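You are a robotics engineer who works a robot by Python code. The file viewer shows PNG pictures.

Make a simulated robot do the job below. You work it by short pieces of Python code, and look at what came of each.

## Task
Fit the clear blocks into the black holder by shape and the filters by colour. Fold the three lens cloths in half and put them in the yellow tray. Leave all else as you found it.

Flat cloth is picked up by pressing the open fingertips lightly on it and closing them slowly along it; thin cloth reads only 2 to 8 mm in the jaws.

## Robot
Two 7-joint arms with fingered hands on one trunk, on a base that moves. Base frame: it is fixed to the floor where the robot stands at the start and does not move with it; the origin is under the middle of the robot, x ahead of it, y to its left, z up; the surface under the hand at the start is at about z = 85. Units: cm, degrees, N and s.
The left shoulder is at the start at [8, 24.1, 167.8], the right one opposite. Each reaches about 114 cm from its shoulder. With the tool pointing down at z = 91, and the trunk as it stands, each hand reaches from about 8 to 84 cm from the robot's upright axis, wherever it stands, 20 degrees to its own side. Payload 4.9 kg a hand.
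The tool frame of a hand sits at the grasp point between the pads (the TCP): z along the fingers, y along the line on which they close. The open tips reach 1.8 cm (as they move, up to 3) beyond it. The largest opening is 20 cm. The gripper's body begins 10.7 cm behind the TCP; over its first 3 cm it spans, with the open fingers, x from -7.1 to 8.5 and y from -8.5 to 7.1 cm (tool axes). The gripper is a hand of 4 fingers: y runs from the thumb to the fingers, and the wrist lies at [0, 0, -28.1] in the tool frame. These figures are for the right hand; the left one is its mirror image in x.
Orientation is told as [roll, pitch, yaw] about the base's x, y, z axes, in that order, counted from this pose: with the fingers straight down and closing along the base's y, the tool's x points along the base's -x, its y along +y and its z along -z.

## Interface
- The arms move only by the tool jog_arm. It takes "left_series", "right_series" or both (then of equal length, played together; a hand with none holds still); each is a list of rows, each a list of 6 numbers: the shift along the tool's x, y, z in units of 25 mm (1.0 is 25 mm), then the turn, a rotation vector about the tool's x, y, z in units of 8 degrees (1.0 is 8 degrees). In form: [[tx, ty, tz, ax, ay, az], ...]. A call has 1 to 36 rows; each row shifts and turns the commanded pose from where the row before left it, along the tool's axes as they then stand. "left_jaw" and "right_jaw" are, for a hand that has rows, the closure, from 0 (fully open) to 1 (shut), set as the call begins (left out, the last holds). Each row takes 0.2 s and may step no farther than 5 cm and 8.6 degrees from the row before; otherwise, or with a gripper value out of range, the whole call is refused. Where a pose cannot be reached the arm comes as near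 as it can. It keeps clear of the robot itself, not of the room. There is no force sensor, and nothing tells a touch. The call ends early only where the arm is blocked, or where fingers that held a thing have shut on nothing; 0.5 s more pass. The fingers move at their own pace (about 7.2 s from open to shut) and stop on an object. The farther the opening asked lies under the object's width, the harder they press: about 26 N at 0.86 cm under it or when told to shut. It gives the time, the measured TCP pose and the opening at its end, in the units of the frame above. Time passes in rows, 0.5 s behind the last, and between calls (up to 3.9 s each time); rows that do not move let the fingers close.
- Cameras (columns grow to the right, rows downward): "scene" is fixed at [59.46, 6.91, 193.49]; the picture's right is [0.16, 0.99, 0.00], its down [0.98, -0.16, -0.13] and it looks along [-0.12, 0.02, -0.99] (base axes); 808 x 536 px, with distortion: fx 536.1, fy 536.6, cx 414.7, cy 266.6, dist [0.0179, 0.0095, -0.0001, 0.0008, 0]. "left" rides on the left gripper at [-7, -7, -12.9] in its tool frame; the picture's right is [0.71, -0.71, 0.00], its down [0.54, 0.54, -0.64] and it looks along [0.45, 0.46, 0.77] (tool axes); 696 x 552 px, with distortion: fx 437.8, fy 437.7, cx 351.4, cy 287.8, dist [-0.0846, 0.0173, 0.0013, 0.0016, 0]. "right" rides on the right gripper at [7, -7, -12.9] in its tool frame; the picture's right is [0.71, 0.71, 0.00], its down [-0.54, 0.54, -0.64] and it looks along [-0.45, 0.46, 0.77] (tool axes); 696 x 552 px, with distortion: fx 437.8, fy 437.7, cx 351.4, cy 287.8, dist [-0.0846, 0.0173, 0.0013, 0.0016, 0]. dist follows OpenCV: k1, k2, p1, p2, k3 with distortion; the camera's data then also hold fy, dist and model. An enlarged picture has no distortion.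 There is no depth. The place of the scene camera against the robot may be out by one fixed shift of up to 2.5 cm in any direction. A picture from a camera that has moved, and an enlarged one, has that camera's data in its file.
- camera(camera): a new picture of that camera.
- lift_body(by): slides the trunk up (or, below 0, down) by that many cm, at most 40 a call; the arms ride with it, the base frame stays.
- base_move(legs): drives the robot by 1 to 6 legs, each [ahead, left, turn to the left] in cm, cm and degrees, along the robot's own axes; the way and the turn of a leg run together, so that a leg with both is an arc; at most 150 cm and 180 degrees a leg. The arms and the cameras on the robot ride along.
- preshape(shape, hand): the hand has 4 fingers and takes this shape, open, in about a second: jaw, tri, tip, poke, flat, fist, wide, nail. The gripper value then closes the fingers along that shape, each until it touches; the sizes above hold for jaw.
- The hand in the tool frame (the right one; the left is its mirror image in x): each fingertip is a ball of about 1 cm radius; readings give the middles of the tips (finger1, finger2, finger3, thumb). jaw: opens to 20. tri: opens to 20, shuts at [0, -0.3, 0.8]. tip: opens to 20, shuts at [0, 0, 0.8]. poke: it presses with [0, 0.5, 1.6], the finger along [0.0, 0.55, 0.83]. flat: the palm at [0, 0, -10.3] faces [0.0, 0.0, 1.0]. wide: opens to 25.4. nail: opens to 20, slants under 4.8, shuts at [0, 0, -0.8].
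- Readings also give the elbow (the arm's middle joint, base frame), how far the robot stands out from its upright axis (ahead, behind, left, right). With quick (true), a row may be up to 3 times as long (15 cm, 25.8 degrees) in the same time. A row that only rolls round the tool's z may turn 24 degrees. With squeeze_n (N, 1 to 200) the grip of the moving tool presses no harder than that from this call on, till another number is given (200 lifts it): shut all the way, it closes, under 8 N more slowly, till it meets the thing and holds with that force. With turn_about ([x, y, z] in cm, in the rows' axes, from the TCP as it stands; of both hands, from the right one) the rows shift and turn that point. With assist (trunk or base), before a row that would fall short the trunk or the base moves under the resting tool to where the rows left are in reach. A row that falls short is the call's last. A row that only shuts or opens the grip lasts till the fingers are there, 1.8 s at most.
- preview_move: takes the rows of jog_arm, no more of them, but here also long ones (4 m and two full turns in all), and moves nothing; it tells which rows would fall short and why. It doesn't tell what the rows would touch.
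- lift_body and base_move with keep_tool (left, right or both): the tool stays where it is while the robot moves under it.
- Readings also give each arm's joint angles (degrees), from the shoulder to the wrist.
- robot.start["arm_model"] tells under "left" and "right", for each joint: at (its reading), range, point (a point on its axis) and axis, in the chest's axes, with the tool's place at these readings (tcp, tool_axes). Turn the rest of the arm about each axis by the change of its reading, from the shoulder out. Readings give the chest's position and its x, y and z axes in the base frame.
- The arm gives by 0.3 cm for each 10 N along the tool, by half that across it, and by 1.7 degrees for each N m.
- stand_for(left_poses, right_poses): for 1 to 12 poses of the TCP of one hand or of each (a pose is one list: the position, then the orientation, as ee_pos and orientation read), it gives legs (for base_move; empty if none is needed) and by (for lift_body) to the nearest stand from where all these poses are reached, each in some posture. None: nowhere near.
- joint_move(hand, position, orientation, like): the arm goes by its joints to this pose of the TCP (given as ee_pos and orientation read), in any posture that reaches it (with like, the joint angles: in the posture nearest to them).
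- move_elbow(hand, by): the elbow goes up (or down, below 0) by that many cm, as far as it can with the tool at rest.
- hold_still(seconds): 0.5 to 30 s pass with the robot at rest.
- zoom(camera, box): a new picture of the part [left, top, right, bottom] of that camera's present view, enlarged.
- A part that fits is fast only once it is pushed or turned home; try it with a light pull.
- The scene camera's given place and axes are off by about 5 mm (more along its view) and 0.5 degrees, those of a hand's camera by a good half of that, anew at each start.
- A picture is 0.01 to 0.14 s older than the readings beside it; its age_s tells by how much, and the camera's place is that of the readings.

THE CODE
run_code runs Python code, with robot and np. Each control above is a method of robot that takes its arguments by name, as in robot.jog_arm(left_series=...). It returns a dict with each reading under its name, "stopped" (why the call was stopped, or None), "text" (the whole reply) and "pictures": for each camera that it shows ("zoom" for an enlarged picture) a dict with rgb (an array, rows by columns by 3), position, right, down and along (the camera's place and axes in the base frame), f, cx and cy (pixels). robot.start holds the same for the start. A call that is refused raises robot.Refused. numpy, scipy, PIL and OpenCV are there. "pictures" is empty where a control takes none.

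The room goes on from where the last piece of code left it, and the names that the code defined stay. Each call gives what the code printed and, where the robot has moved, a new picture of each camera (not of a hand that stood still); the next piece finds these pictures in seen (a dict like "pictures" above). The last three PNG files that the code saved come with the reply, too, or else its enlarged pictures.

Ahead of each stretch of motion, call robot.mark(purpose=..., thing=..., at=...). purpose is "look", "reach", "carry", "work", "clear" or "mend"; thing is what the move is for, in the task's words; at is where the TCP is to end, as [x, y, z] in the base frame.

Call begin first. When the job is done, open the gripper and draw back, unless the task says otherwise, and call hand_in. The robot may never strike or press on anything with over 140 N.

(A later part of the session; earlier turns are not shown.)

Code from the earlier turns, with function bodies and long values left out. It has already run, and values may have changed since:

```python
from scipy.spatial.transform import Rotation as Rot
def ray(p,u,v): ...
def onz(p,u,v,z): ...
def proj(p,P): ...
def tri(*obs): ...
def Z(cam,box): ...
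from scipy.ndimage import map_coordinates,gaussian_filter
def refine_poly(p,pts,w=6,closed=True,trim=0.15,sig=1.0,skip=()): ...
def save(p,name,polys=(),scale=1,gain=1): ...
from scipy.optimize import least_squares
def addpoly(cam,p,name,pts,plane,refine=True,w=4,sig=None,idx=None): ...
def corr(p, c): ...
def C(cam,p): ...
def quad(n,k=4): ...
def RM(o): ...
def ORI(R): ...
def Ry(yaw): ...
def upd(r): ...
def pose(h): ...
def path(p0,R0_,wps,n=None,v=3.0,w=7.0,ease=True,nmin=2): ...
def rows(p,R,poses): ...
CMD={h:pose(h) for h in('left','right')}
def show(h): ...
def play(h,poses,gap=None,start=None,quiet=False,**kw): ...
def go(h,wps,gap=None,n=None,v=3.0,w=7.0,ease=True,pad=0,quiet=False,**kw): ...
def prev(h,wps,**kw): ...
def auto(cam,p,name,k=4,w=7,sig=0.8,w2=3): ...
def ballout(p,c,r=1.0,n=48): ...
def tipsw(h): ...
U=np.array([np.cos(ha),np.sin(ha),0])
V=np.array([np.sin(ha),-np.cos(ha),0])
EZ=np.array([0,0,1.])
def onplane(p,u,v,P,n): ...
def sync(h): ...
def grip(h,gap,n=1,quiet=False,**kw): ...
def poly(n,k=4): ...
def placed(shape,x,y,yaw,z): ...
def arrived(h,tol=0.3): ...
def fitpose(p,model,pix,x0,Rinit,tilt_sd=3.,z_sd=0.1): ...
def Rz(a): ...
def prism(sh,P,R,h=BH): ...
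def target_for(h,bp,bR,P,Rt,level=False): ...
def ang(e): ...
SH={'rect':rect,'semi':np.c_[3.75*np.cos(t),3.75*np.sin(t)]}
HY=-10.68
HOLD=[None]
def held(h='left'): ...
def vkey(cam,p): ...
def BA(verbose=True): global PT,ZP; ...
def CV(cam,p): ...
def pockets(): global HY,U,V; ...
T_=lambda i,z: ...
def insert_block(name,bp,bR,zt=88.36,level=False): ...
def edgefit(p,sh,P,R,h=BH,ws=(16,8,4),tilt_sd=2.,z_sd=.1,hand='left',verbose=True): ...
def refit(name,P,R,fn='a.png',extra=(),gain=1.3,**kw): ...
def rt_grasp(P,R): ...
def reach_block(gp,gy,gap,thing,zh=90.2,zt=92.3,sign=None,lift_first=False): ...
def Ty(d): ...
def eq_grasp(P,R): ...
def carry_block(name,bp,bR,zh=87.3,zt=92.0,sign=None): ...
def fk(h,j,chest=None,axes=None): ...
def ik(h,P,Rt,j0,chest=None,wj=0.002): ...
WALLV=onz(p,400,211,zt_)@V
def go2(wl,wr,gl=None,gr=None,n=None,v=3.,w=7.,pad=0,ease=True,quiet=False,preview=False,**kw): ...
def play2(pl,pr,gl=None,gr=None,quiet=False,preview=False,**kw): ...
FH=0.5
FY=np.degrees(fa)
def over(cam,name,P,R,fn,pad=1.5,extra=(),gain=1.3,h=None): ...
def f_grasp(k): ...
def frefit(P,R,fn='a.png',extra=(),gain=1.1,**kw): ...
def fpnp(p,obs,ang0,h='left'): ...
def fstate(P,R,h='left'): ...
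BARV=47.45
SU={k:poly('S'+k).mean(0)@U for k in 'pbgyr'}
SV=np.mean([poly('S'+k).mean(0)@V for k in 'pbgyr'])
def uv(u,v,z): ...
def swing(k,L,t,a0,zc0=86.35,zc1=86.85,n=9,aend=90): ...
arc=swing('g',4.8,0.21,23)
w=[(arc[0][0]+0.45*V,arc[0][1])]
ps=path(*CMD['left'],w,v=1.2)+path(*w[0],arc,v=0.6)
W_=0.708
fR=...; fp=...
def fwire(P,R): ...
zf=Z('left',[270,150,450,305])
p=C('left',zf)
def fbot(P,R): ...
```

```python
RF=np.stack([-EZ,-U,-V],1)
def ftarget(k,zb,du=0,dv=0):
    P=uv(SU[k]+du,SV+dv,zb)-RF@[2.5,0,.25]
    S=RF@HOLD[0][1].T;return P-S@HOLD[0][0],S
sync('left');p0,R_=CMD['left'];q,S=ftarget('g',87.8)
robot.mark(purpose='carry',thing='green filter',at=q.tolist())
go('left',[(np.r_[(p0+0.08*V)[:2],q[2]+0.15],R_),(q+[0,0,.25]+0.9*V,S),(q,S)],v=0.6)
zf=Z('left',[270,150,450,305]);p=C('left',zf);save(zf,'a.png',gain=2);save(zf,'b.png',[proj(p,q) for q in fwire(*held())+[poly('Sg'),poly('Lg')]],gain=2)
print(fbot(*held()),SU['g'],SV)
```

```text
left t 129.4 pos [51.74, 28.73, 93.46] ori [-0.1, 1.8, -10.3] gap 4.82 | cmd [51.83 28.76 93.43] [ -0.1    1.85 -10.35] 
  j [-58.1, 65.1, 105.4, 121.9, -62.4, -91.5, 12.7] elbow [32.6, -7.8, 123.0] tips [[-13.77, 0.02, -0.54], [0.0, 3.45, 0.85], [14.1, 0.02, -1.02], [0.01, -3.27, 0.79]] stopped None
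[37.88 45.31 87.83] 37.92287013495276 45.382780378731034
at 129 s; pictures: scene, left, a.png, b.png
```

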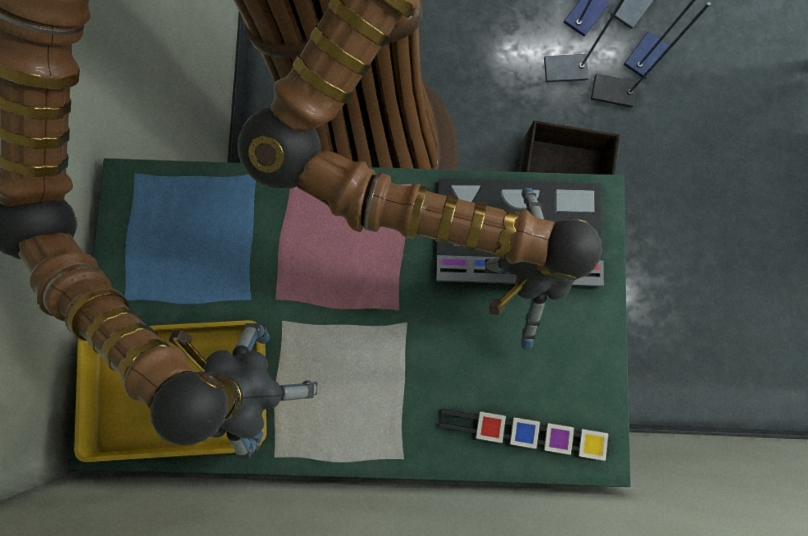

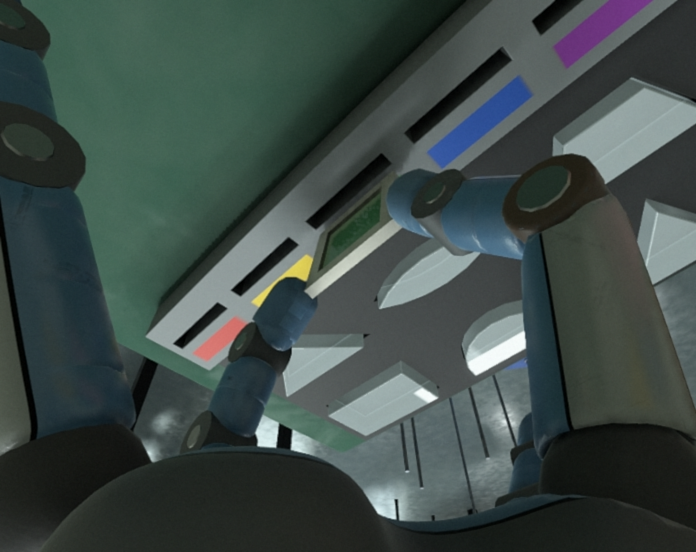

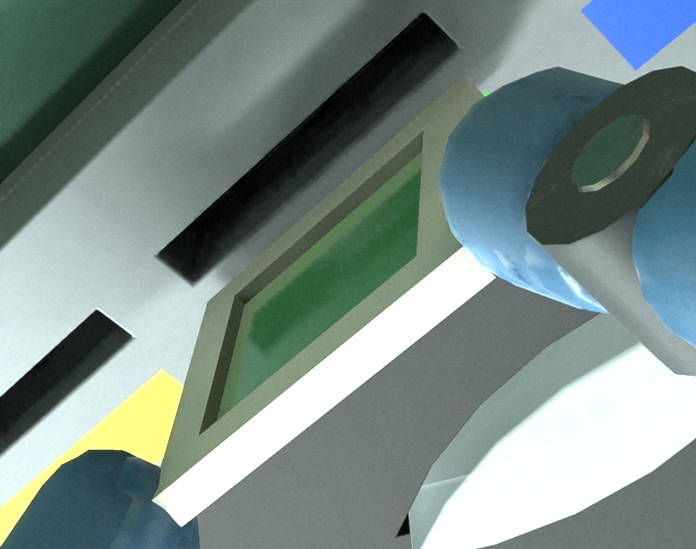

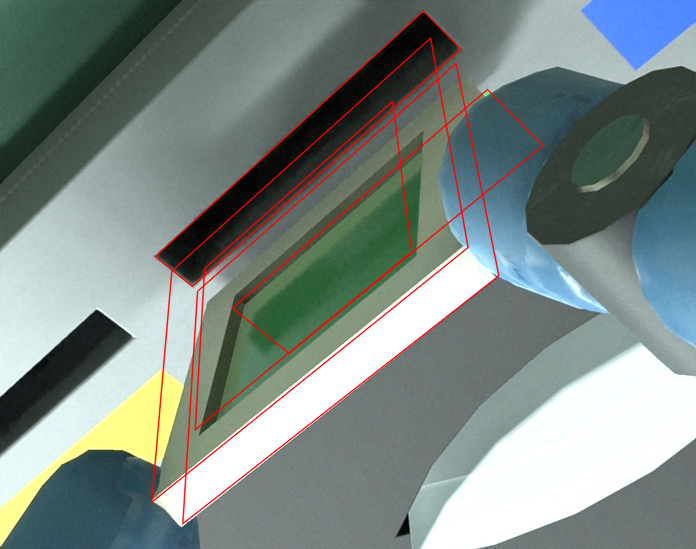

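```python
fp,fR=fpnp(p,{(1,1,0):(465,76),(1,-1,0):(207,301),(-1,-1,0):(153,500),(-1,-1,1):(181,527),(W_,W_,0):(423,130),(-W_,W_,0):(417,256),(-W_,-W_,0):(199,436),(W_,-W_,0):(235,295)},82)
save(zf,'b.png',[proj(p,q) for q in fwire(fp,fR)+[poly('Sg')]],gain=2);print(fbot(fp,fR),ORI(ftarget('g',87.8)[1]))
```

```text
res 2.0903808654461216
droop in hand 83.7 skew 0.3 twist 0.3 pinch in filter [-2.31 -0.01  0.1 ]
[37.88 44.62 87.92] [ -0.3   -6.29 -10.45]
at 129 s; pictures: b.png
```

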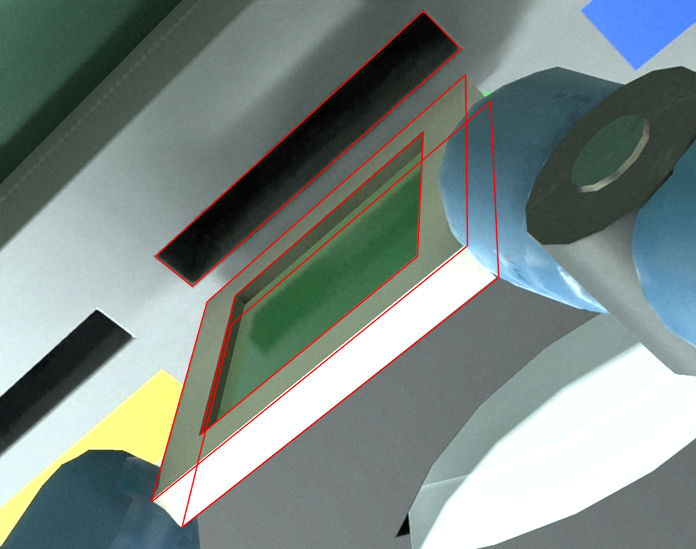

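```python
def fauto(fn='b.png',extra=(),scan=(-14,14),box=[270,150,450,305],h='left'):
    z=Z(h,box);p=C(h,z);im=gaussian_filter(z['rgb'].astype(float),(1,1,0));im=np.sqrt(im+8)
    gx=np.gradient(im,axis=1);gy=np.gradient(im,axis=0)
    w=2.5*W_
    E=[((2.5,2.5,0),(2.5,-2.5,0)),((2.5,-2.5,0),(-2.5,-2.5,0)),((-2.5,-2.5,0),(-2.5,1.8,0)),((-2.5,-1.6,.5),(-2.5,2,.5)),
       ((w,w,0),(w,-w,0)),((w,-w,0),(-w,-w,0)),((-w,-w,0),(-w,w,0)),((-w,w,0),(w,w,0)),((2.5,2.5,0),(1.2,2.5,0))]
    M=[];D=[]
    for a,b in E:
        a,b=np.array(a),np.array(b);L=np.linalg.norm(b-a)
        for s in np.linspace(.08,.92,max(5,int(L*4))): M.append(a+(b-a)*s);D.append((b-a)/L)
    M,D=np.array(M),np.array(D)
    def samp(P,R,oo):
        q=proj(p,M@R.T+P);t=proj(p,(M+.05*D)@R.T+P)-q;t/=np.linalg.norm(t,axis=1)[:,None];n=np.c_[-t[:,1],t[:,0]]
        pp=q[:,None]+oo[None,:,None]*n[:,None]
        g=np.stack([map_coordinates(gx[...,c],[pp[...,1],pp[...,0]],order=1)*n[:,:1]+map_coordinates(gy[...,c],[pp[...,1],pp[...,0]],order=1)*n[:,1:] for c in range(3)],-1)
        return q,n,np.linalg.norm(g,axis=-1)
    P0,R0_=held(h);tp,tR=pose(h);pin=tp+0.8*tR[:,2];best=None
    for a in np.arange(scan[0],scan[1]+.1,.5):
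        Dm=Rot.from_rotvec(R0_[:,1]*np.radians(a)).as_matrix();R=Dm@R0_;P=pin+Dm@(P0-pin)
        sc=np.minimum(samp(P,R,np.arange(-3,3.1,1.))[2].max(1),.35).sum()
        if best is None or sc>best[0]: best=(sc,P,R,a)
    _,P0,R0_,a=best;x=np.r_[P0,0,0,0.]
    for wd in(5,3,2.5):
        R=Rot.from_rotvec(x[3:]).as_matrix()@R0_;oo=np.arange(-wd,wd+.01,.25);q,n,g=samp(x[:3],R,oo);k=g.argmax(1);ok=(k>0)&(k<len(oo)-1)&(g.max(1)>.05);Q=q+oo[k][:,None]*n
        def f(x):
            R=Rot.from_rotvec(x[3:]).as_matrix()@R0_
            return np.r_[((proj(p,M[ok]@R.T+x[:3])-Q[ok])*n[ok]).sum(1)/2,(x[:3]-P0)/.12,np.degrees(x[3:])/2]
        s=least_squares(f,x,loss='soft_l1',f_scale=.6);x=s.x
    R=Rot.from_rotvec(x[3:]).as_matrix()@R0_;print('scan',a,'ok',ok.sum(),'/',len(ok),'med',round(np.median(np.abs(s.fun[:-6]))*2,2),end=' ')
    P,R=fstate(x[:3],R,h);save(z,fn,[proj(p,q) for q in fwire(P,R)+list(extra)],gain=1.8);return P,R
def freport(k,P,R):
    b=fbot(P,R);print('bottom off slot: du %.2f dv %.2f z %.2f'%(b[0]-SU[k],b[1]-SV,b[2]),'lean V %.1f lean U %.1f yaw %.1f'%(np.degrees(np.arcsin(R[:,0]@V)),np.degrees(np.arcsin(R[:,0]@U)),np.degrees(np.arcsin(R[:,1]@V))));return b-[SU[k],SV,0]
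sync('left');q,S=ftarget('g',87.75)
go('left',[(q,S)],v=0.5,w=3)
fp,fR=fauto(extra=[poly('Sg')]);freport('g',fp,fR)
```

```text
left t 130.7 pos [51.78, 28.76, 93.36] ori [-0.1, -6.4, -10.3] gap 4.82 | cmd [51.73 28.79 93.35] [ -0.3   -6.29 -10.45] 
  j [-59.7, 65.1, 108.9, 127.0, -52.6, -90.3, 8.5] elbow [31.6, -8.4, 122.7] tips [[-13.77, 0.02, -0.54], [0.0, 3.45, 0.85], [14.1, 0.02, -1.02], [0.01, -3.27, 0.79]] stopped None
scan -1.0 ok 130 / 132 med 0.25 droop in hand 82.8 skew 0.1 twist 0.1 pinch in filter [-2.28 -0.01  0.16]
bottom off slot: du -0.01 dv 0.05 z 87.78 lean V -0.8 lean U -0.0 yaw 0.3
at 131 s; pictures: scene, left, b.png
```

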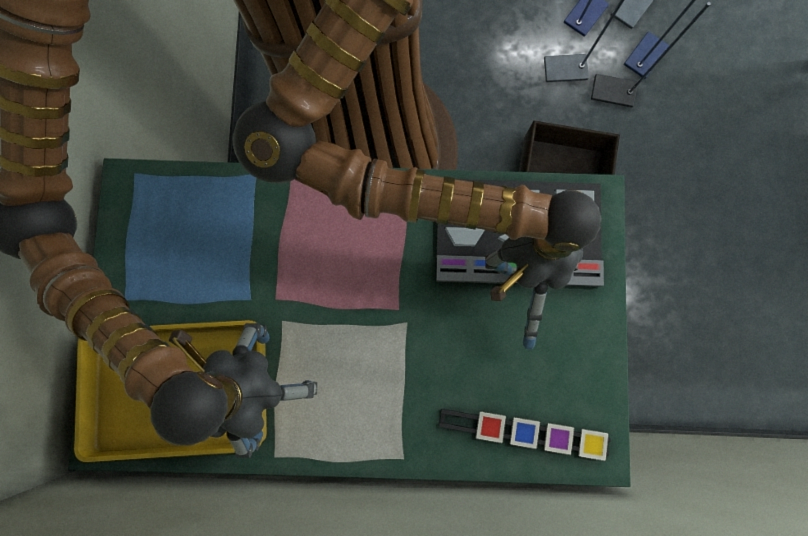

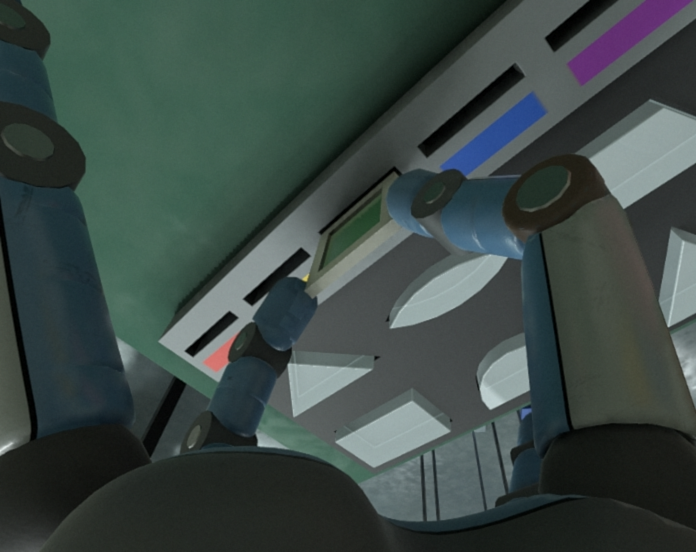

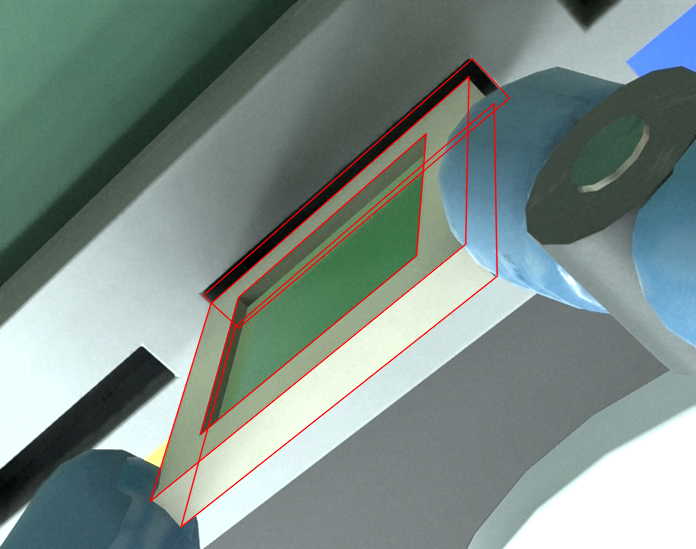

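```python
def fdown(k,zb,v=0.3,corr_=True):
    sync('left');P,R=held();b=fbot(P,R);tp,tR=pose('left')
    d=((SU[k]-b[0])*U+(SV-b[1])*V)*corr_;q=tp+d+[0,0,zb-b[2]]
    robot.mark(purpose='carry',thing=NAME[k]+' filter',at=q.tolist())
    go('left',[(q,tR)],v=v) if np.linalg.norm(d)<0.07 or b[2]<87.5 else go('left',[(tp+d+[0,0,-.08],tR),(q,tR)],v=v)
NAME=dict(g='green',r='red',b='blue',p='purple',y='yellow')
fdown('g',86.95)
old=HOLD[0];fp,fR=fauto(extra=[poly('Sg')],scan=(-6,6));b=freport('g',fp,fR)
print('slip',HOLD[0][0]-old[0])
```

```text
left t 132.3 pos [51.71, 28.81, 92.47] ori [-0.1, -6.3, -10.3] gap 4.82 | cmd [51.73 28.78 92.53] [ -0.1  -6.4 -10.3] 
  j [-59.8, 64.6, 109.8, 126.4, -51.7, -89.6, 8.7] elbow [31.4, -8.3, 122.3] tips [[-13.77, 0.02, -0.54], [0.0, 3.45, 0.85], [14.1, 0.02, -1.02], [0.01, -3.27, 0.79]] stopped None
scan 0.5 ok 126 / 132 med 0.48 droop in hand 83.5 skew -0.5 twist -0.0 pinch in filter [-2.28 -0.02  0.16]
bottom off slot: du -0.04 dv 0.01 z 86.89 lean V -0.2 lean U -0.6 yaw 0.5
slip [-0.02 -0.04 -0.  ]
at 132 s; pictures: scene, left, b.png
```

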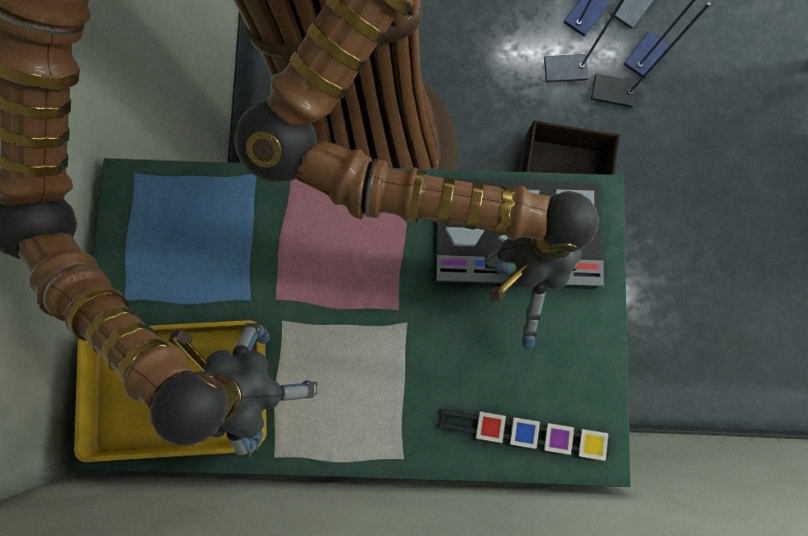

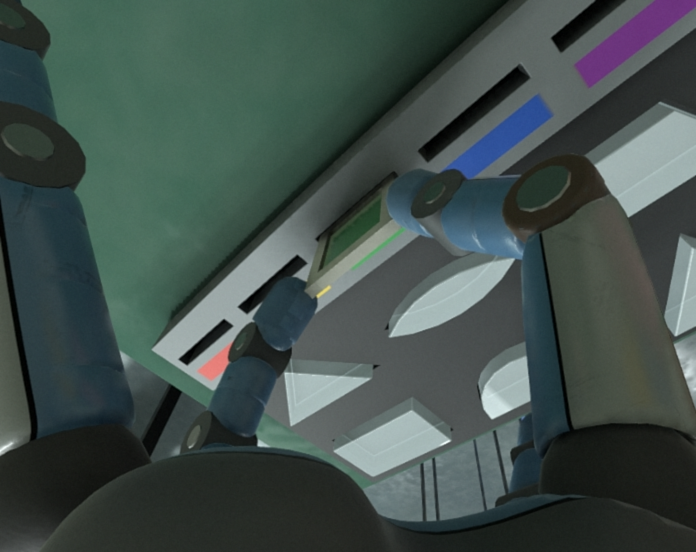

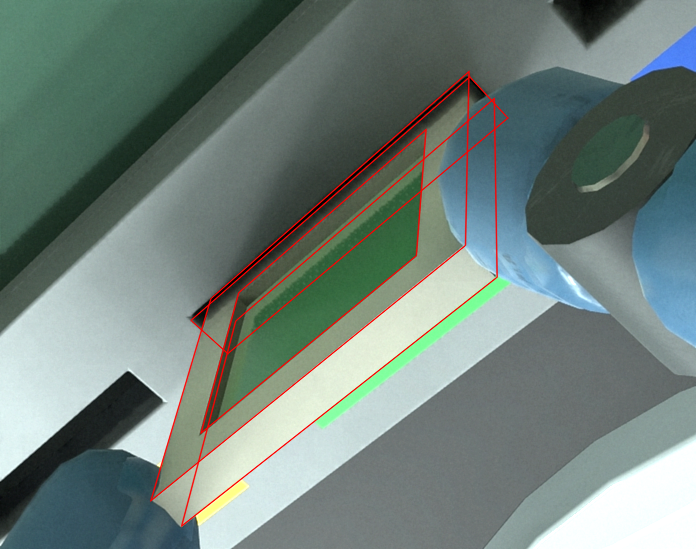

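```python
fdown('g',85.5,v=0.4)
old=HOLD[0];fp,fR=fauto(extra=[poly('Sg')],scan=(-4,4));b=freport('g',fp,fR);print('slip',HOLD[0][0]-old[0])
robot.mark(purpose='clear',thing='green filter',at=CMD['left'][0].tolist())
grip('left',6.6)
zf=Z('left',[270,150,450,305]);p=C('left',zf)
def seated(k): return uv(SU[k],SV,85.65)-RF@[2.5,0,.25],RF
save(zf,'a.png',[proj(p,q) for q in fwire(*seated('g'))],gain=1.8)
```

```text
left t 134.5 pos [51.73, 28.78, 91.03] ori [-0.1, -6.3, -10.3] gap 4.82 | cmd [51.71 28.85 91.08] [ -0.1  -6.3 -10.3] 
  j [-59.9, 63.9, 111.1, 125.3, -50.4, -88.5, 9.2] elbow [31.1, -8.2, 121.8] tips [[-13.77, 0.02, -0.54], [0.0, 3.45, 0.85], [14.1, 0.02, -1.02], [0.01, -3.27, 0.79]] stopped None
scan -2.5 ok 58 / 132 med 0.83 droop in hand 80.4 skew -1.2 twist 0.6 pinch in filter [-2.23 -0.01  0.17]
bottom off slot: du -0.11 dv -0.20 z 85.52 lean V -3.3 lean U -1.4 yaw -0.1
slip [ 0.1  -0.02 -0.06]
left t 136.0 pos [51.74, 28.8, 91.01] ori [-0.1, -6.3, -10.3] gap 6.6 | cmd [51.71 28.85 91.08] [ -0.1  -6.3 -10.3] 
  j [-59.9, 63.9, 111.1, 125.2, -50.4, -88.5, 9.2] elbow [31.1, -8.2, 121.8] tips [[-14.38, -0.03, -1.03], [0.0, 4.2, 0.86], [14.62, 0.01, -1.28], [-0.04, -4.18, 0.8]] stopped None
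at 136 s; pictures: scene, left, b.png, a.png
```

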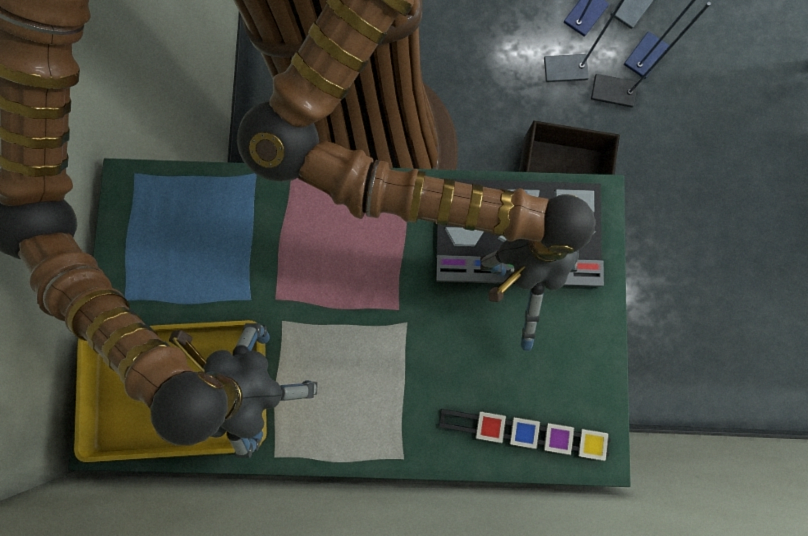

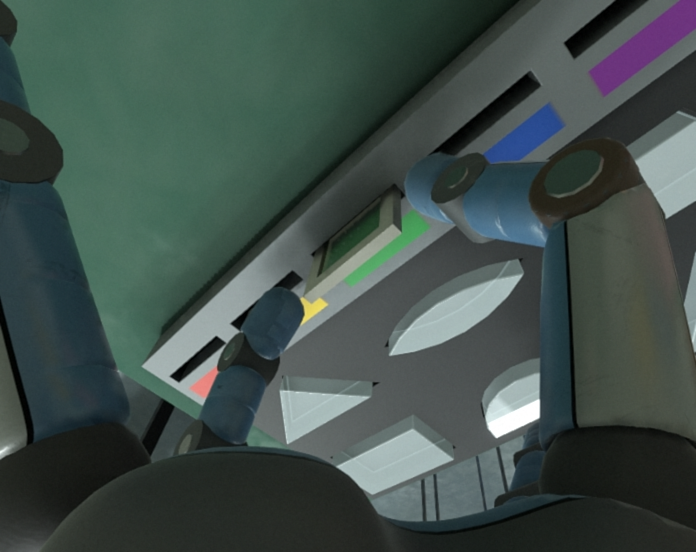

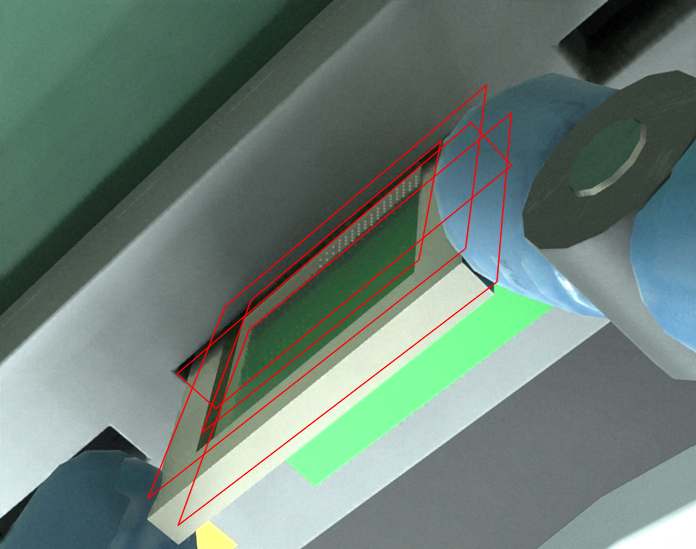

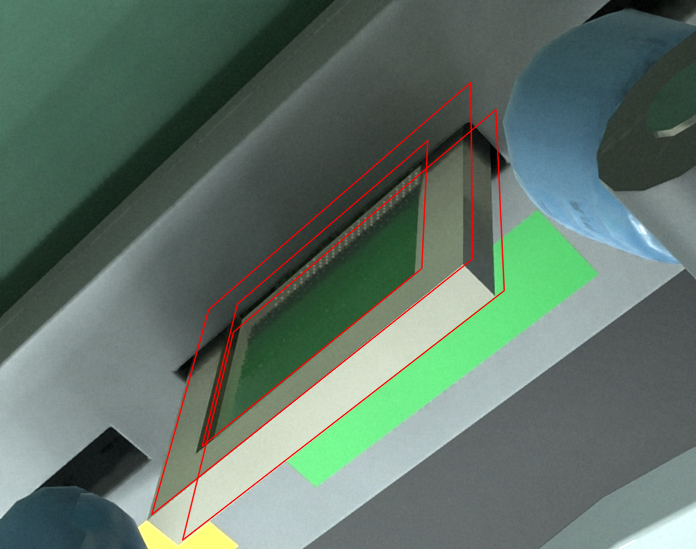

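```python
HOLD_G=old
G=0.55
def f_reach(k,gap=6.6,lift_first=False):
    gp,S=f_grasp(k);p0,R_=CMD['left'];y0=ORI(R_)[2];y1=FY-180
    up=np.r_[p0[:2],93.4];e=gp+[0,0,2.2];mid=lambda f,z:np.r_[(p0+(e-p0)*f)[:2],z]
    w=[(up,R_),(mid(.1,94),Ry(y0-10)),(mid(.45,93.8),Ry(y0+(y1-y0)*.62)),(mid(.8,92),Ry(y0+(y1-y0)*.95)),(e,S)]
    if lift_first:
        robot.mark(purpose='clear',thing='placed filter',at=up.tolist());go('left',w[:1],n=2,quiet=True);w=w[1:]
    ps=path(*CMD['left'],w,w=7.8)
    print('max V of side tips',max(max((q+R@[s*14.6,0,0])@V+1.2 for s in(-1,1)) for q,R in ps),'wall',WALLV)
    robot.mark(purpose='reach',thing=NAME[k]+' filter',at=e.tolist())
    play('left',ps,gap=gap)
    fc=poly('F'+k).mean(0)-[0,0,FH]
    return frefit(fc,Rz(FY),ws=(5,3),tilt_sd=.05,z_sd=.05)
def f_pick(k,fp,fR):
    gp=fp+fR@[-(2.5-G),0,.25+.8];S=Ry(ang(fR[:,0])-180)
    robot.mark(purpose='reach',thing=NAME[k]+' filter',at=gp.tolist())
    sync('left');go('left',[(gp,S)],v=0.8)
    T=[fR.T@(t-fp) for t in tipsw('left')[[1,3]]];print('tips',T);m=np.mean(T,0)
    if arrived('left') and abs(m[2]-.25)<0.13 and -2.2<m[0]<-1.75:
        grip('left',4.4,squeeze_n=1);return True
    return False
fp,fR=f_reach('r')
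```

```text
max V of side tips 78.21614298286856 wall 87.1624904578467
left t 140.3 pos [79.57, 16.05, 89.27] ori [-0.3, 0.1, -108.4] gap 6.6 | cmd [79.54 16.2  89.33] [   0.      0.   -108.23] 
  j [-40.4, 59.3, 77.8, 68.3, -57.3, -88.9, -43.2] elbow [40.3, 2.0, 120.8] tips [[-14.6, -0.01, -1.32], [0.0, 4.2, 0.86], [14.62, 0.01, -1.28], [-0.04, -4.18, 0.8]] stopped None
edgefit [80.17 18.07 86.08] [ 0.   -0.   71.68] moved [ 0.01  0.02 -0.  ] n 124 med 0.023818541909983
at 140 s; pictures: scene, left, a.png
```

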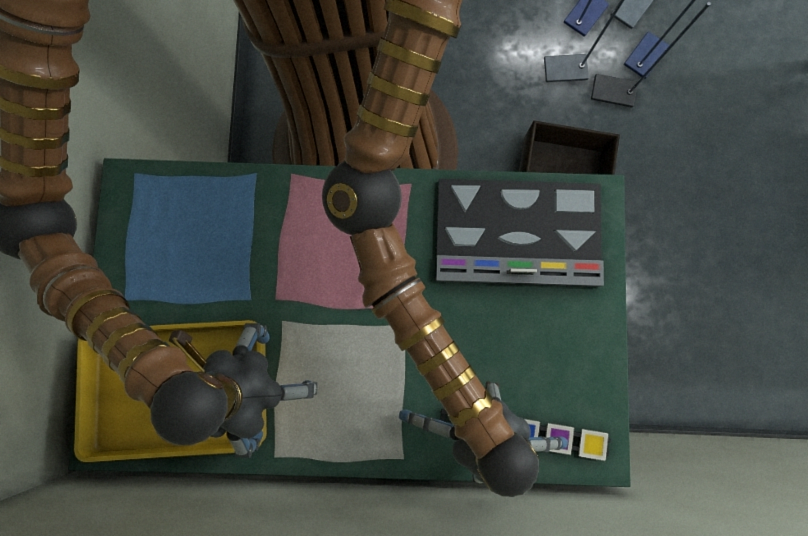

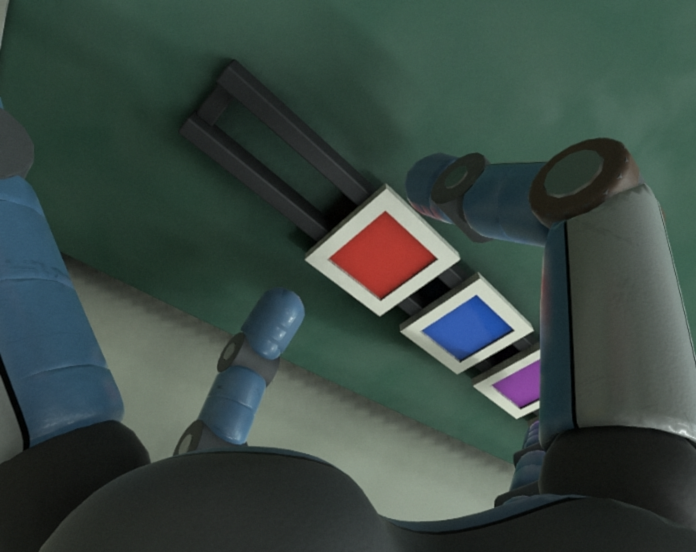

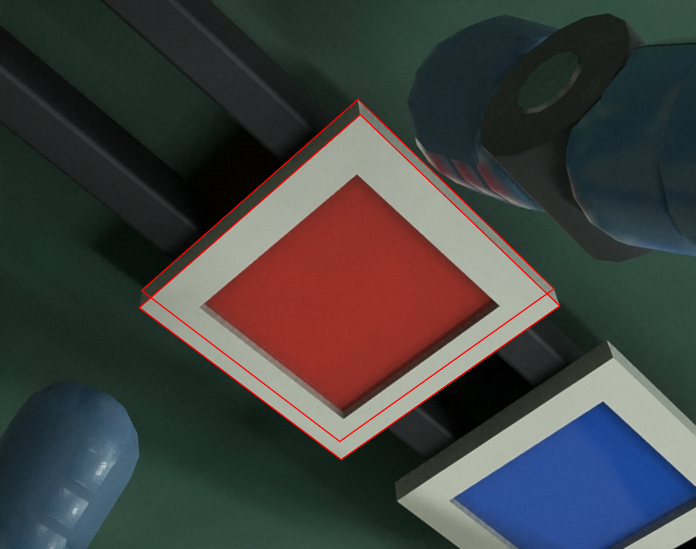

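```python
STAND=['g']
def clear_standing(ps,r=14.0,z=-0.9):
    m=99
    for q,R in ps:
        for t in([r,0,z],[-r,0,z],[0,3.5,.8],[0,-3.5,.8]):
            c=q+R@t
            for k in STAND:
                d=np.array([max(abs(c@U-SU[k])-2.65,0),max(abs(c@V-SV)-.6,0),max(c[2]-90.7,0)]);m=min(m,np.linalg.norm(d)-1.1)
    return m
def f_carry(k):
    p0,R_=CMD['left'];y0=ORI(R_)[2];q=uv(SU[k],52.9,90.4);mid=lambda f,z:np.r_[(p0+(q-p0)*f)[:2],z]
    w=[(p0+[0,0,3.2],R_),(mid(.12,92.8),Ry(y0+4)),(mid(.45,93.4),Ry(y0+(HY-y0)*.42)),(mid(.86,92.9),Ry(y0+(HY-y0)*.93)),(q,Ry(HY))]
    ps=path(*CMD['left'],w[:1],v=1.2,ease=False);ps=ps+path(*w[0],w[1:],v=2.5,w=7.6)
    print('max V of side tips',max(max((q+R@[s*14.6,0,0])@V+1.2 for s in(-1,1)) for q,R in ps),'clear',clear_standing(ps))
    robot.mark(purpose='carry',thing=NAME[k]+' filter',at=q.tolist())
    play('left',ps)
    z=Z('left',[270,170,490,345]);save(z,'a.png',gain=1.2);return C('left',z)
if f_pick('r',fp,fR): pz=f_carry('r')
```

```text
left t 141.8 pos [79.52, 16.23, 87.07] ori [0.2, -0.4, -108.3] gap 6.6 | cmd [79.56 16.22 87.13] [   0.      0.   -108.32] 
  j [-39.9, 58.6, 79.3, 66.8, -56.5, -86.5, -43.2] elbow [40.2, 2.5, 120.2] tips [[-14.6, -0.01, -1.32], [0.0, 4.2, 0.86], [14.62, 0.01, -1.28], [-0.04, -4.18, 0.8]] stopped None
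tips [array([-1.96, -4.17,  0.15]), array([-2.  ,  4.21,  0.18])]
left t 143.1 pos [79.53, 16.24, 87.08] ori [0.2, -0.3, -108.3] gap 4.71 | cmd [79.56 16.22 87.13] [   0.      0.   -108.32] 
  j [-39.9, 58.6, 79.3, 66.9, -56.5, -86.5, -43.3] elbow [40.2, 2.5, 120.2] tips [[-14.11, 0.04, -0.79], [0.03, 3.42, 0.82], [14.02, 0.02, -0.88], [-0.01, -3.43, 0.8]] stopped None
max V of side tips 78.24745971147317 clear 8.756019700124666
left t 147.8 pos [61.45, 40.39, 90.21] ori [-0.3, 0.1, -11.1] gap 4.73 | cmd [61.51 40.32 90.4 ] [  0.     0.   -10.76] 
  j [-36.7, 62.3, 98.1, 102.0, -61.0, -88.9, 11.3] elbow [42.0, 3.9, 121.5] tips [[-14.01, -0.04, -0.82], [0.03, 3.42, 0.82], [13.81, -0.05, -0.65], [-0.01, -3.43, 0.8]] stopped None
at 148 s; pictures: scene, left, a.png
```

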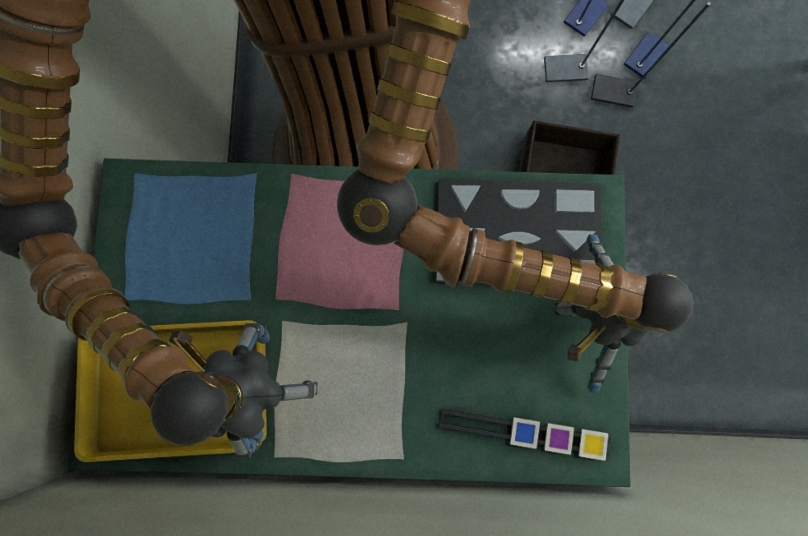

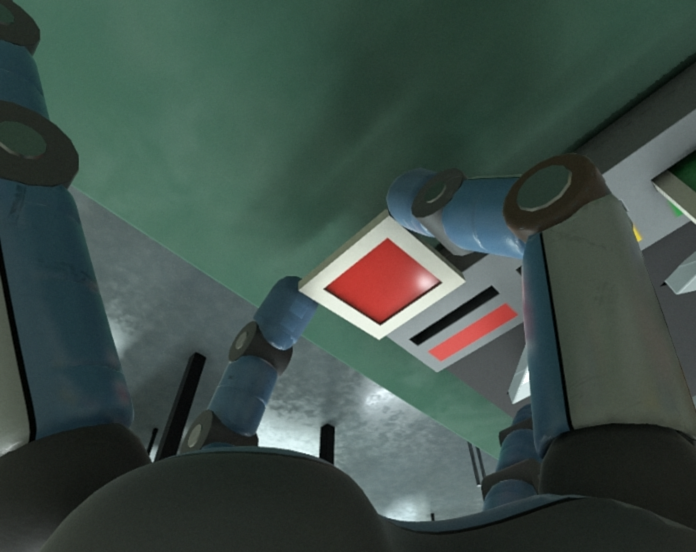

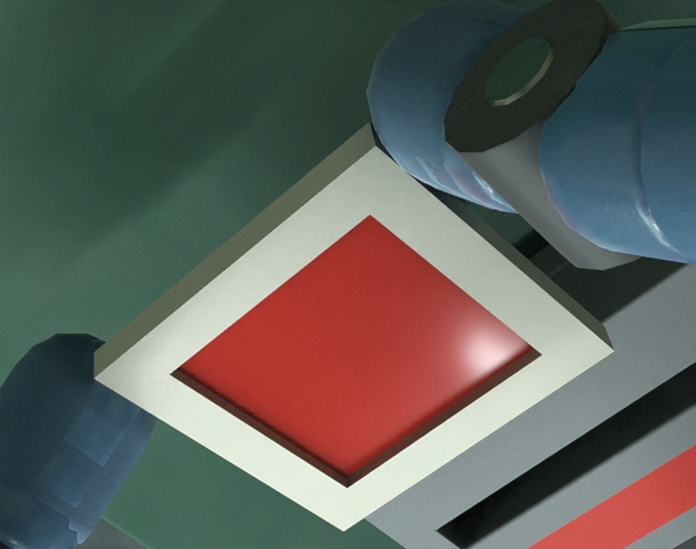

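```python
fp,fR=fpnp(pz,{(-1,1,1):(376,146),(-1,-1,1):(95,379),(1,-1,1):(344,531),(1,1,1):(614,351),(-1,1,0):(369,121),(-1,-1,0):(94,353),(-W_,W_,1):(370,215),(W_,W_,1):(542,354),(W_,-W_,1):(347,488),(-W_,-W_,1):(170,375)},8)
```

```text
res 1.632367823123218
droop in hand 6.3 skew 0.3 twist -0.7 pinch in filter [-2.04 -0.02  0.21]
at 148 s; pictures: none, as the robot has not moved
```

```python
def f_swing(k,du=0,zc0=86.3,comp=0.13):
    tp,tR=pose('left');P,R=held();pin=R.T@(tp+0.8*tR[:,2]-P);L=2.5-pin[0];t=0.5-pin[2]
    a0=np.degrees(np.arcsin(-R[2,0]));al=np.linspace(a0,90,11);w=[]
    for a in al:
        Le=L-comp;zc=zc0+max(0,(a-30)/60)*(86.85-zc0);r=np.radians(a)
        w.append((uv(SU[k]+du,BARV+Le*np.cos(r)+t*np.sin(r),zc+Le*np.sin(r)-t*np.cos(r)+0.8),Ry(HY)))
    sync('left');pre=(w[0][0]+0.55*V+[0,0,.05],w[0][1])
    ps=path(*CMD['left'],[pre],v=1.2)+[(w[0][0]+0.2*V,w[0][1]),w[0]]+path(*w[0],w[1:],v=0.6)
    print('L',L,'t',t,'a0',a0,'clear',clear_standing(ps))
    robot.mark(purpose='work',thing=NAME[k]+' filter',at=w[-1][0].tolist())
    play('left',ps)
    tp,tR=pose('left');R=tR@np.diag([1.,-1,-1])@Ty(91);P=tp+0.8*tR[:,2]-R@pin;HOLD[0]=(tR.T@(P-tp),tR.T@R)
    z=Z('left',[270,150,450,305]);save(z,'a.png',gain=1.8);return C('left',z)
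pz=f_swing('r',du=1.2)
fp,fR=fauto(scan=(-8,8));freport('r',fp,fR)
```

```text
L 4.539456646123108 t 0.2902647409659186 a0 6.187054370632549 clear 7.325267203421108
left t 152.3 pos [56.67, 42.5, 92.05] ori [-0.2, -0.4, -10.6] gap 4.73 | cmd [56.67 42.46 92.06] [  0.     0.   -10.76] 
  j [-37.1, 61.5, 99.0, 110.0, -59.6, -92.2, 4.8] elbow [41.6, 3.8, 121.0] tips [[-14.01, -0.04, -0.82], [-0.03, 3.28, 0.78], [14.0, 0.06, -0.86], [-0.01, -3.43, 0.8]] stopped None
scan -4.0 ok 50 / 132 med 1.17 droop in hand 86.9 skew 1.0 twist -0.9 pinch in filter [-1.95 -0.09  0.27]
bottom off slot: du 1.21 dv 2.17 z 86.81 lean V -2.7 lean U 0.8 yaw 1.0
at 152 s; pictures: scene, left, a.png, b.png
```

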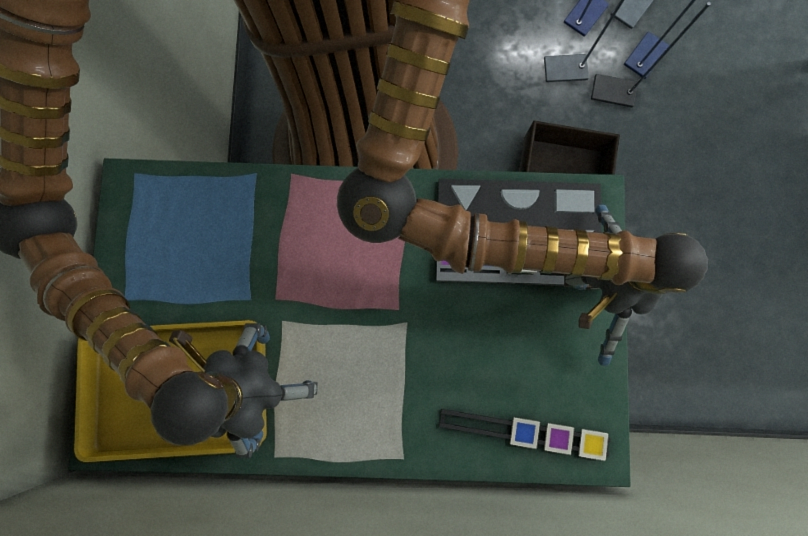

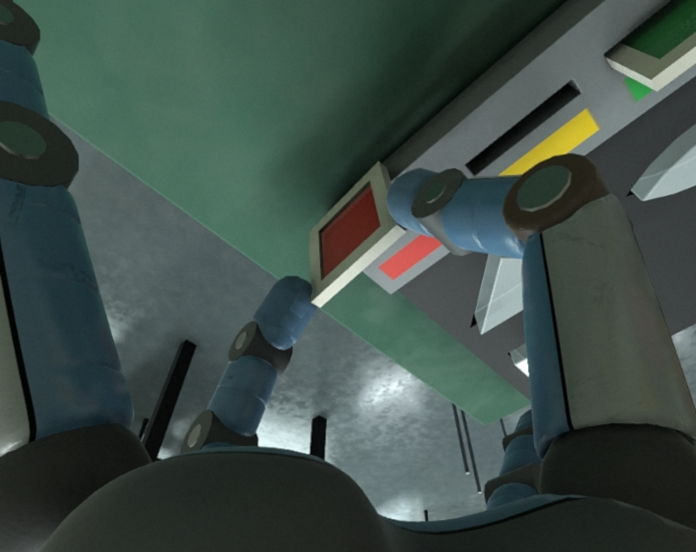

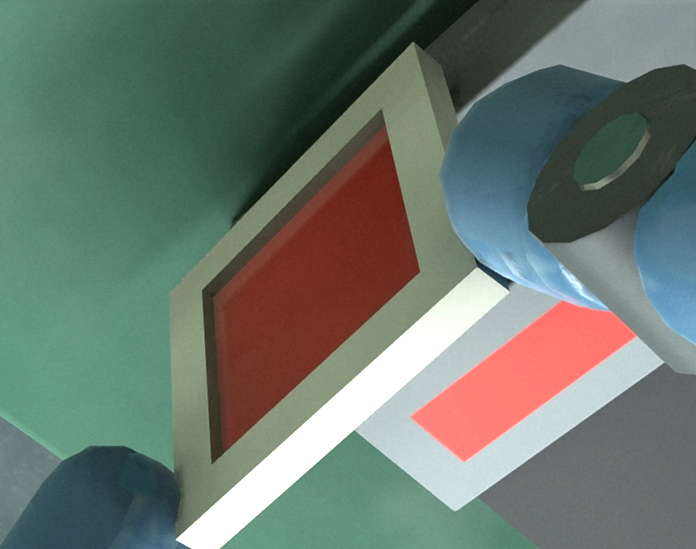

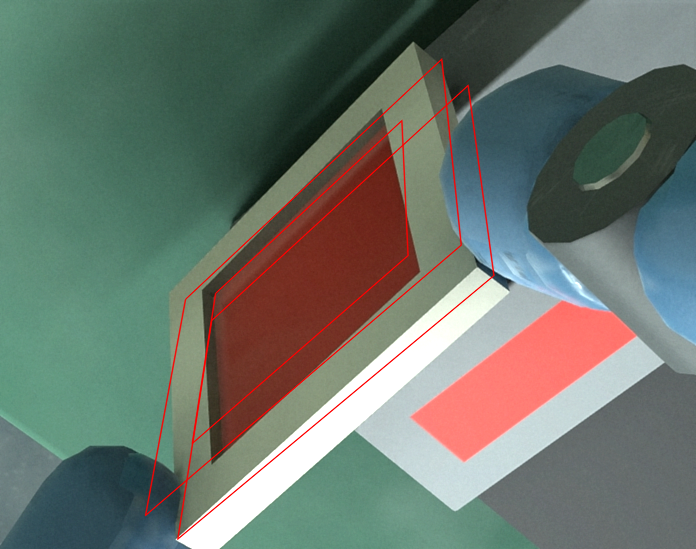

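```python
fp,fR=fpnp(pz,{(1,1,0):(415,42),(1,-1,0):(170,293),(-1,-1,0):(176,539),(-1,1,0):(477,266),(-1,1,1):(510,289),(1,1,1):(441,67),(W_,W_,0):(382,109),(-W_,W_,0):(420,271),(-W_,-W_,0):(212,463),(W_,-W_,0):(202,290)},92)
freport('r',fp,fR);print([fR.T@(t-fp) for t in tipsw('left')[[1,3]]])
fp,fR=fauto(scan=(-1,1),box=[265,145,455,320]);freport('r',fp,fR)
```

```text
res 1.7955413273605814
droop in hand 95.3 skew 1.5 twist -2.8 pinch in filter [-1.97 -0.03 -0.07]
bottom off slot: du 1.30 dv 2.49 z 86.77 lean V 5.6 lean U 1.4 yaw 3.1
[array([-1.9 , -3.31, -0.26]), array([-2.06,  3.39,  0.09])]
scan 0.0 ok 129 / 132 med 0.48 droop in hand 95.6 skew 1.5 twist -2.8 pinch in filter [-1.94 -0.05 -0.04]
bottom off slot: du 1.27 dv 2.53 z 86.81 lean V 6.0 lean U 1.3 yaw 3.1
at 152 s; pictures: b.png
```

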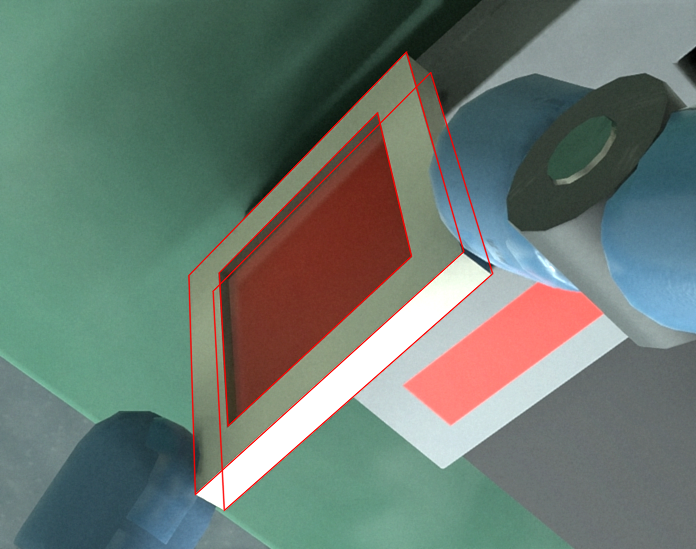

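```python
def f_over(k,spring=7.5):
    sync('left');p0,R_=CMD['left'];P,R=held();tp,tR=pose('left');pin=tp+0.8*tR[:,2]
    Dm=Rot.from_rotvec(-tR[:,1]*0+R[:,1]*np.radians(-spring)).as_matrix();P2=pin+Dm@(P-pin);R2=Dm@R;HOLD[0]=(tR.T@(P2-tp),tR.T@R2)
    q,S=ftarget(k,87.85)
    w=[(np.r_[(p0+0.08*V)[:2],q[2]+0.1],R_),(q+[0,0,.25]+0.9*V,S),(q,S)]
    ps=path(p0,R_,w,v=0.6,w=3);print('clear',clear_standing(ps),ORI(S))
    robot.mark(purpose='carry',thing=NAME[k]+' filter',at=q.tolist())
    play('left',ps)
    P,R=fauto(extra=[poly('S'+k)],scan=(-10,10),box=[265,145,455,320]);freport(k,P,R);return P,R
fp,fR=f_over('r')
```

```text
clear 6.150187235502679 [ -1.09  -1.89 -13.71]
left t 154.5 pos [54.35, 41.65, 93.09] ori [-0.8, -1.6, -13.3] gap 4.73 | cmd [54.4  41.73 93.09] [ -1.09  -1.89 -13.71] 
  j [-39.0, 61.7, 100.1, 115.1, -58.4, -94.3, -0.9] elbow [40.9, 2.7, 120.9] tips [[-14.01, -0.04, -0.82], [-0.03, 3.28, 0.78], [14.0, 0.06, -0.86], [-0.01, -3.43, 0.8]] stopped None
scan 0.0 ok 130 / 132 med 0.27 droop in hand 87.3 skew 1.2 twist -3.0 pinch in filter [-1.95 -0.03 -0.02]
bottom off slot: du -0.04 dv -0.10 z 87.84 lean V -1.0 lean U 0.4 yaw 0.4
at 155 s; pictures: scene, left, b.png
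```

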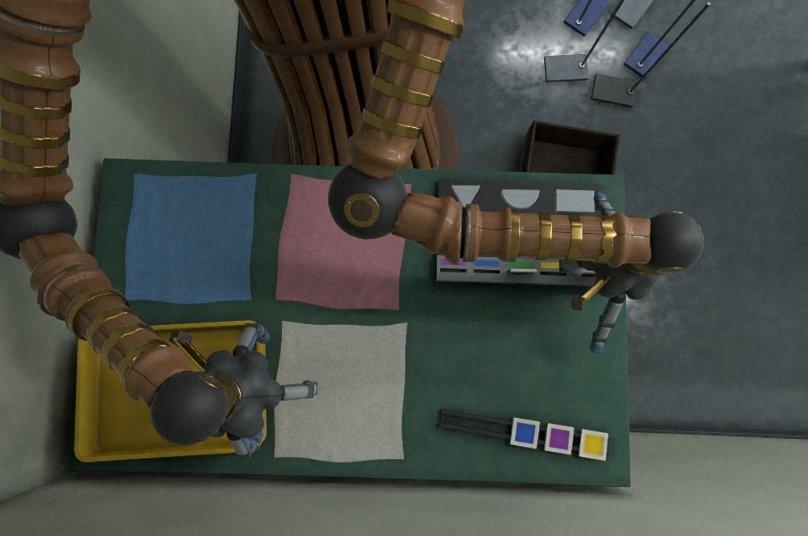

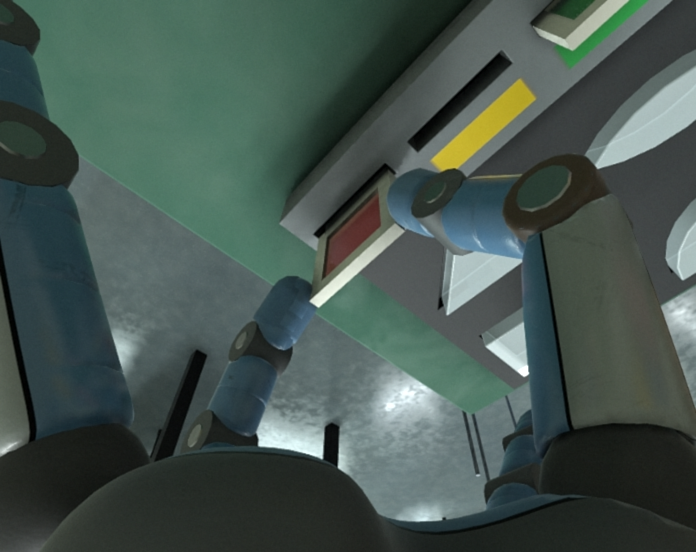

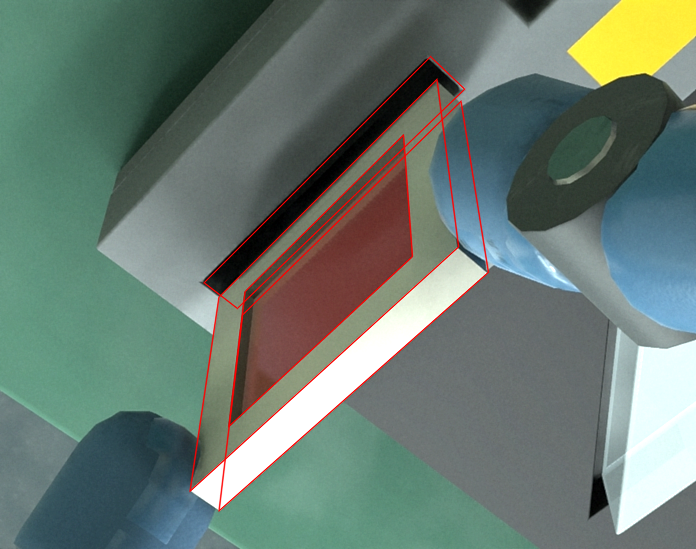

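```python
fdown('r',87.0)
old=HOLD[0];fp,fR=fauto(extra=[poly('Sr')],scan=(-6,6),box=[265,145,455,320]);b=freport('r',fp,fR)
print('slip',HOLD[0][0]-old[0])
```

```text
left t 155.7 pos [54.52, 41.7, 92.26] ori [-0.9, -1.5, -13.3] gap 4.73 | cmd [54.45 41.67 92.25] [ -0.8  -1.6 -13.3] 
  j [-38.9, 61.2, 100.6, 114.2, -57.9, -93.7, -0.5] elbow [40.8, 2.8, 120.6] tips [[-14.01, -0.04, -0.82], [-0.03, 3.28, 0.78], [14.0, 0.06, -0.86], [-0.01, -3.43, 0.8]] stopped None
scan 0.0 ok 130 / 132 med 0.47 droop in hand 87.0 skew 1.7 twist -2.8 pinch in filter [-1.99 -0.03 -0.04]
bottom off slot: du 0.07 dv 0.01 z 86.98 lean V -1.4 lean U 0.8 yaw 0.2
slip [0.03 0.02 0.04]
at 156 s; pictures: scene, left, b.png
```

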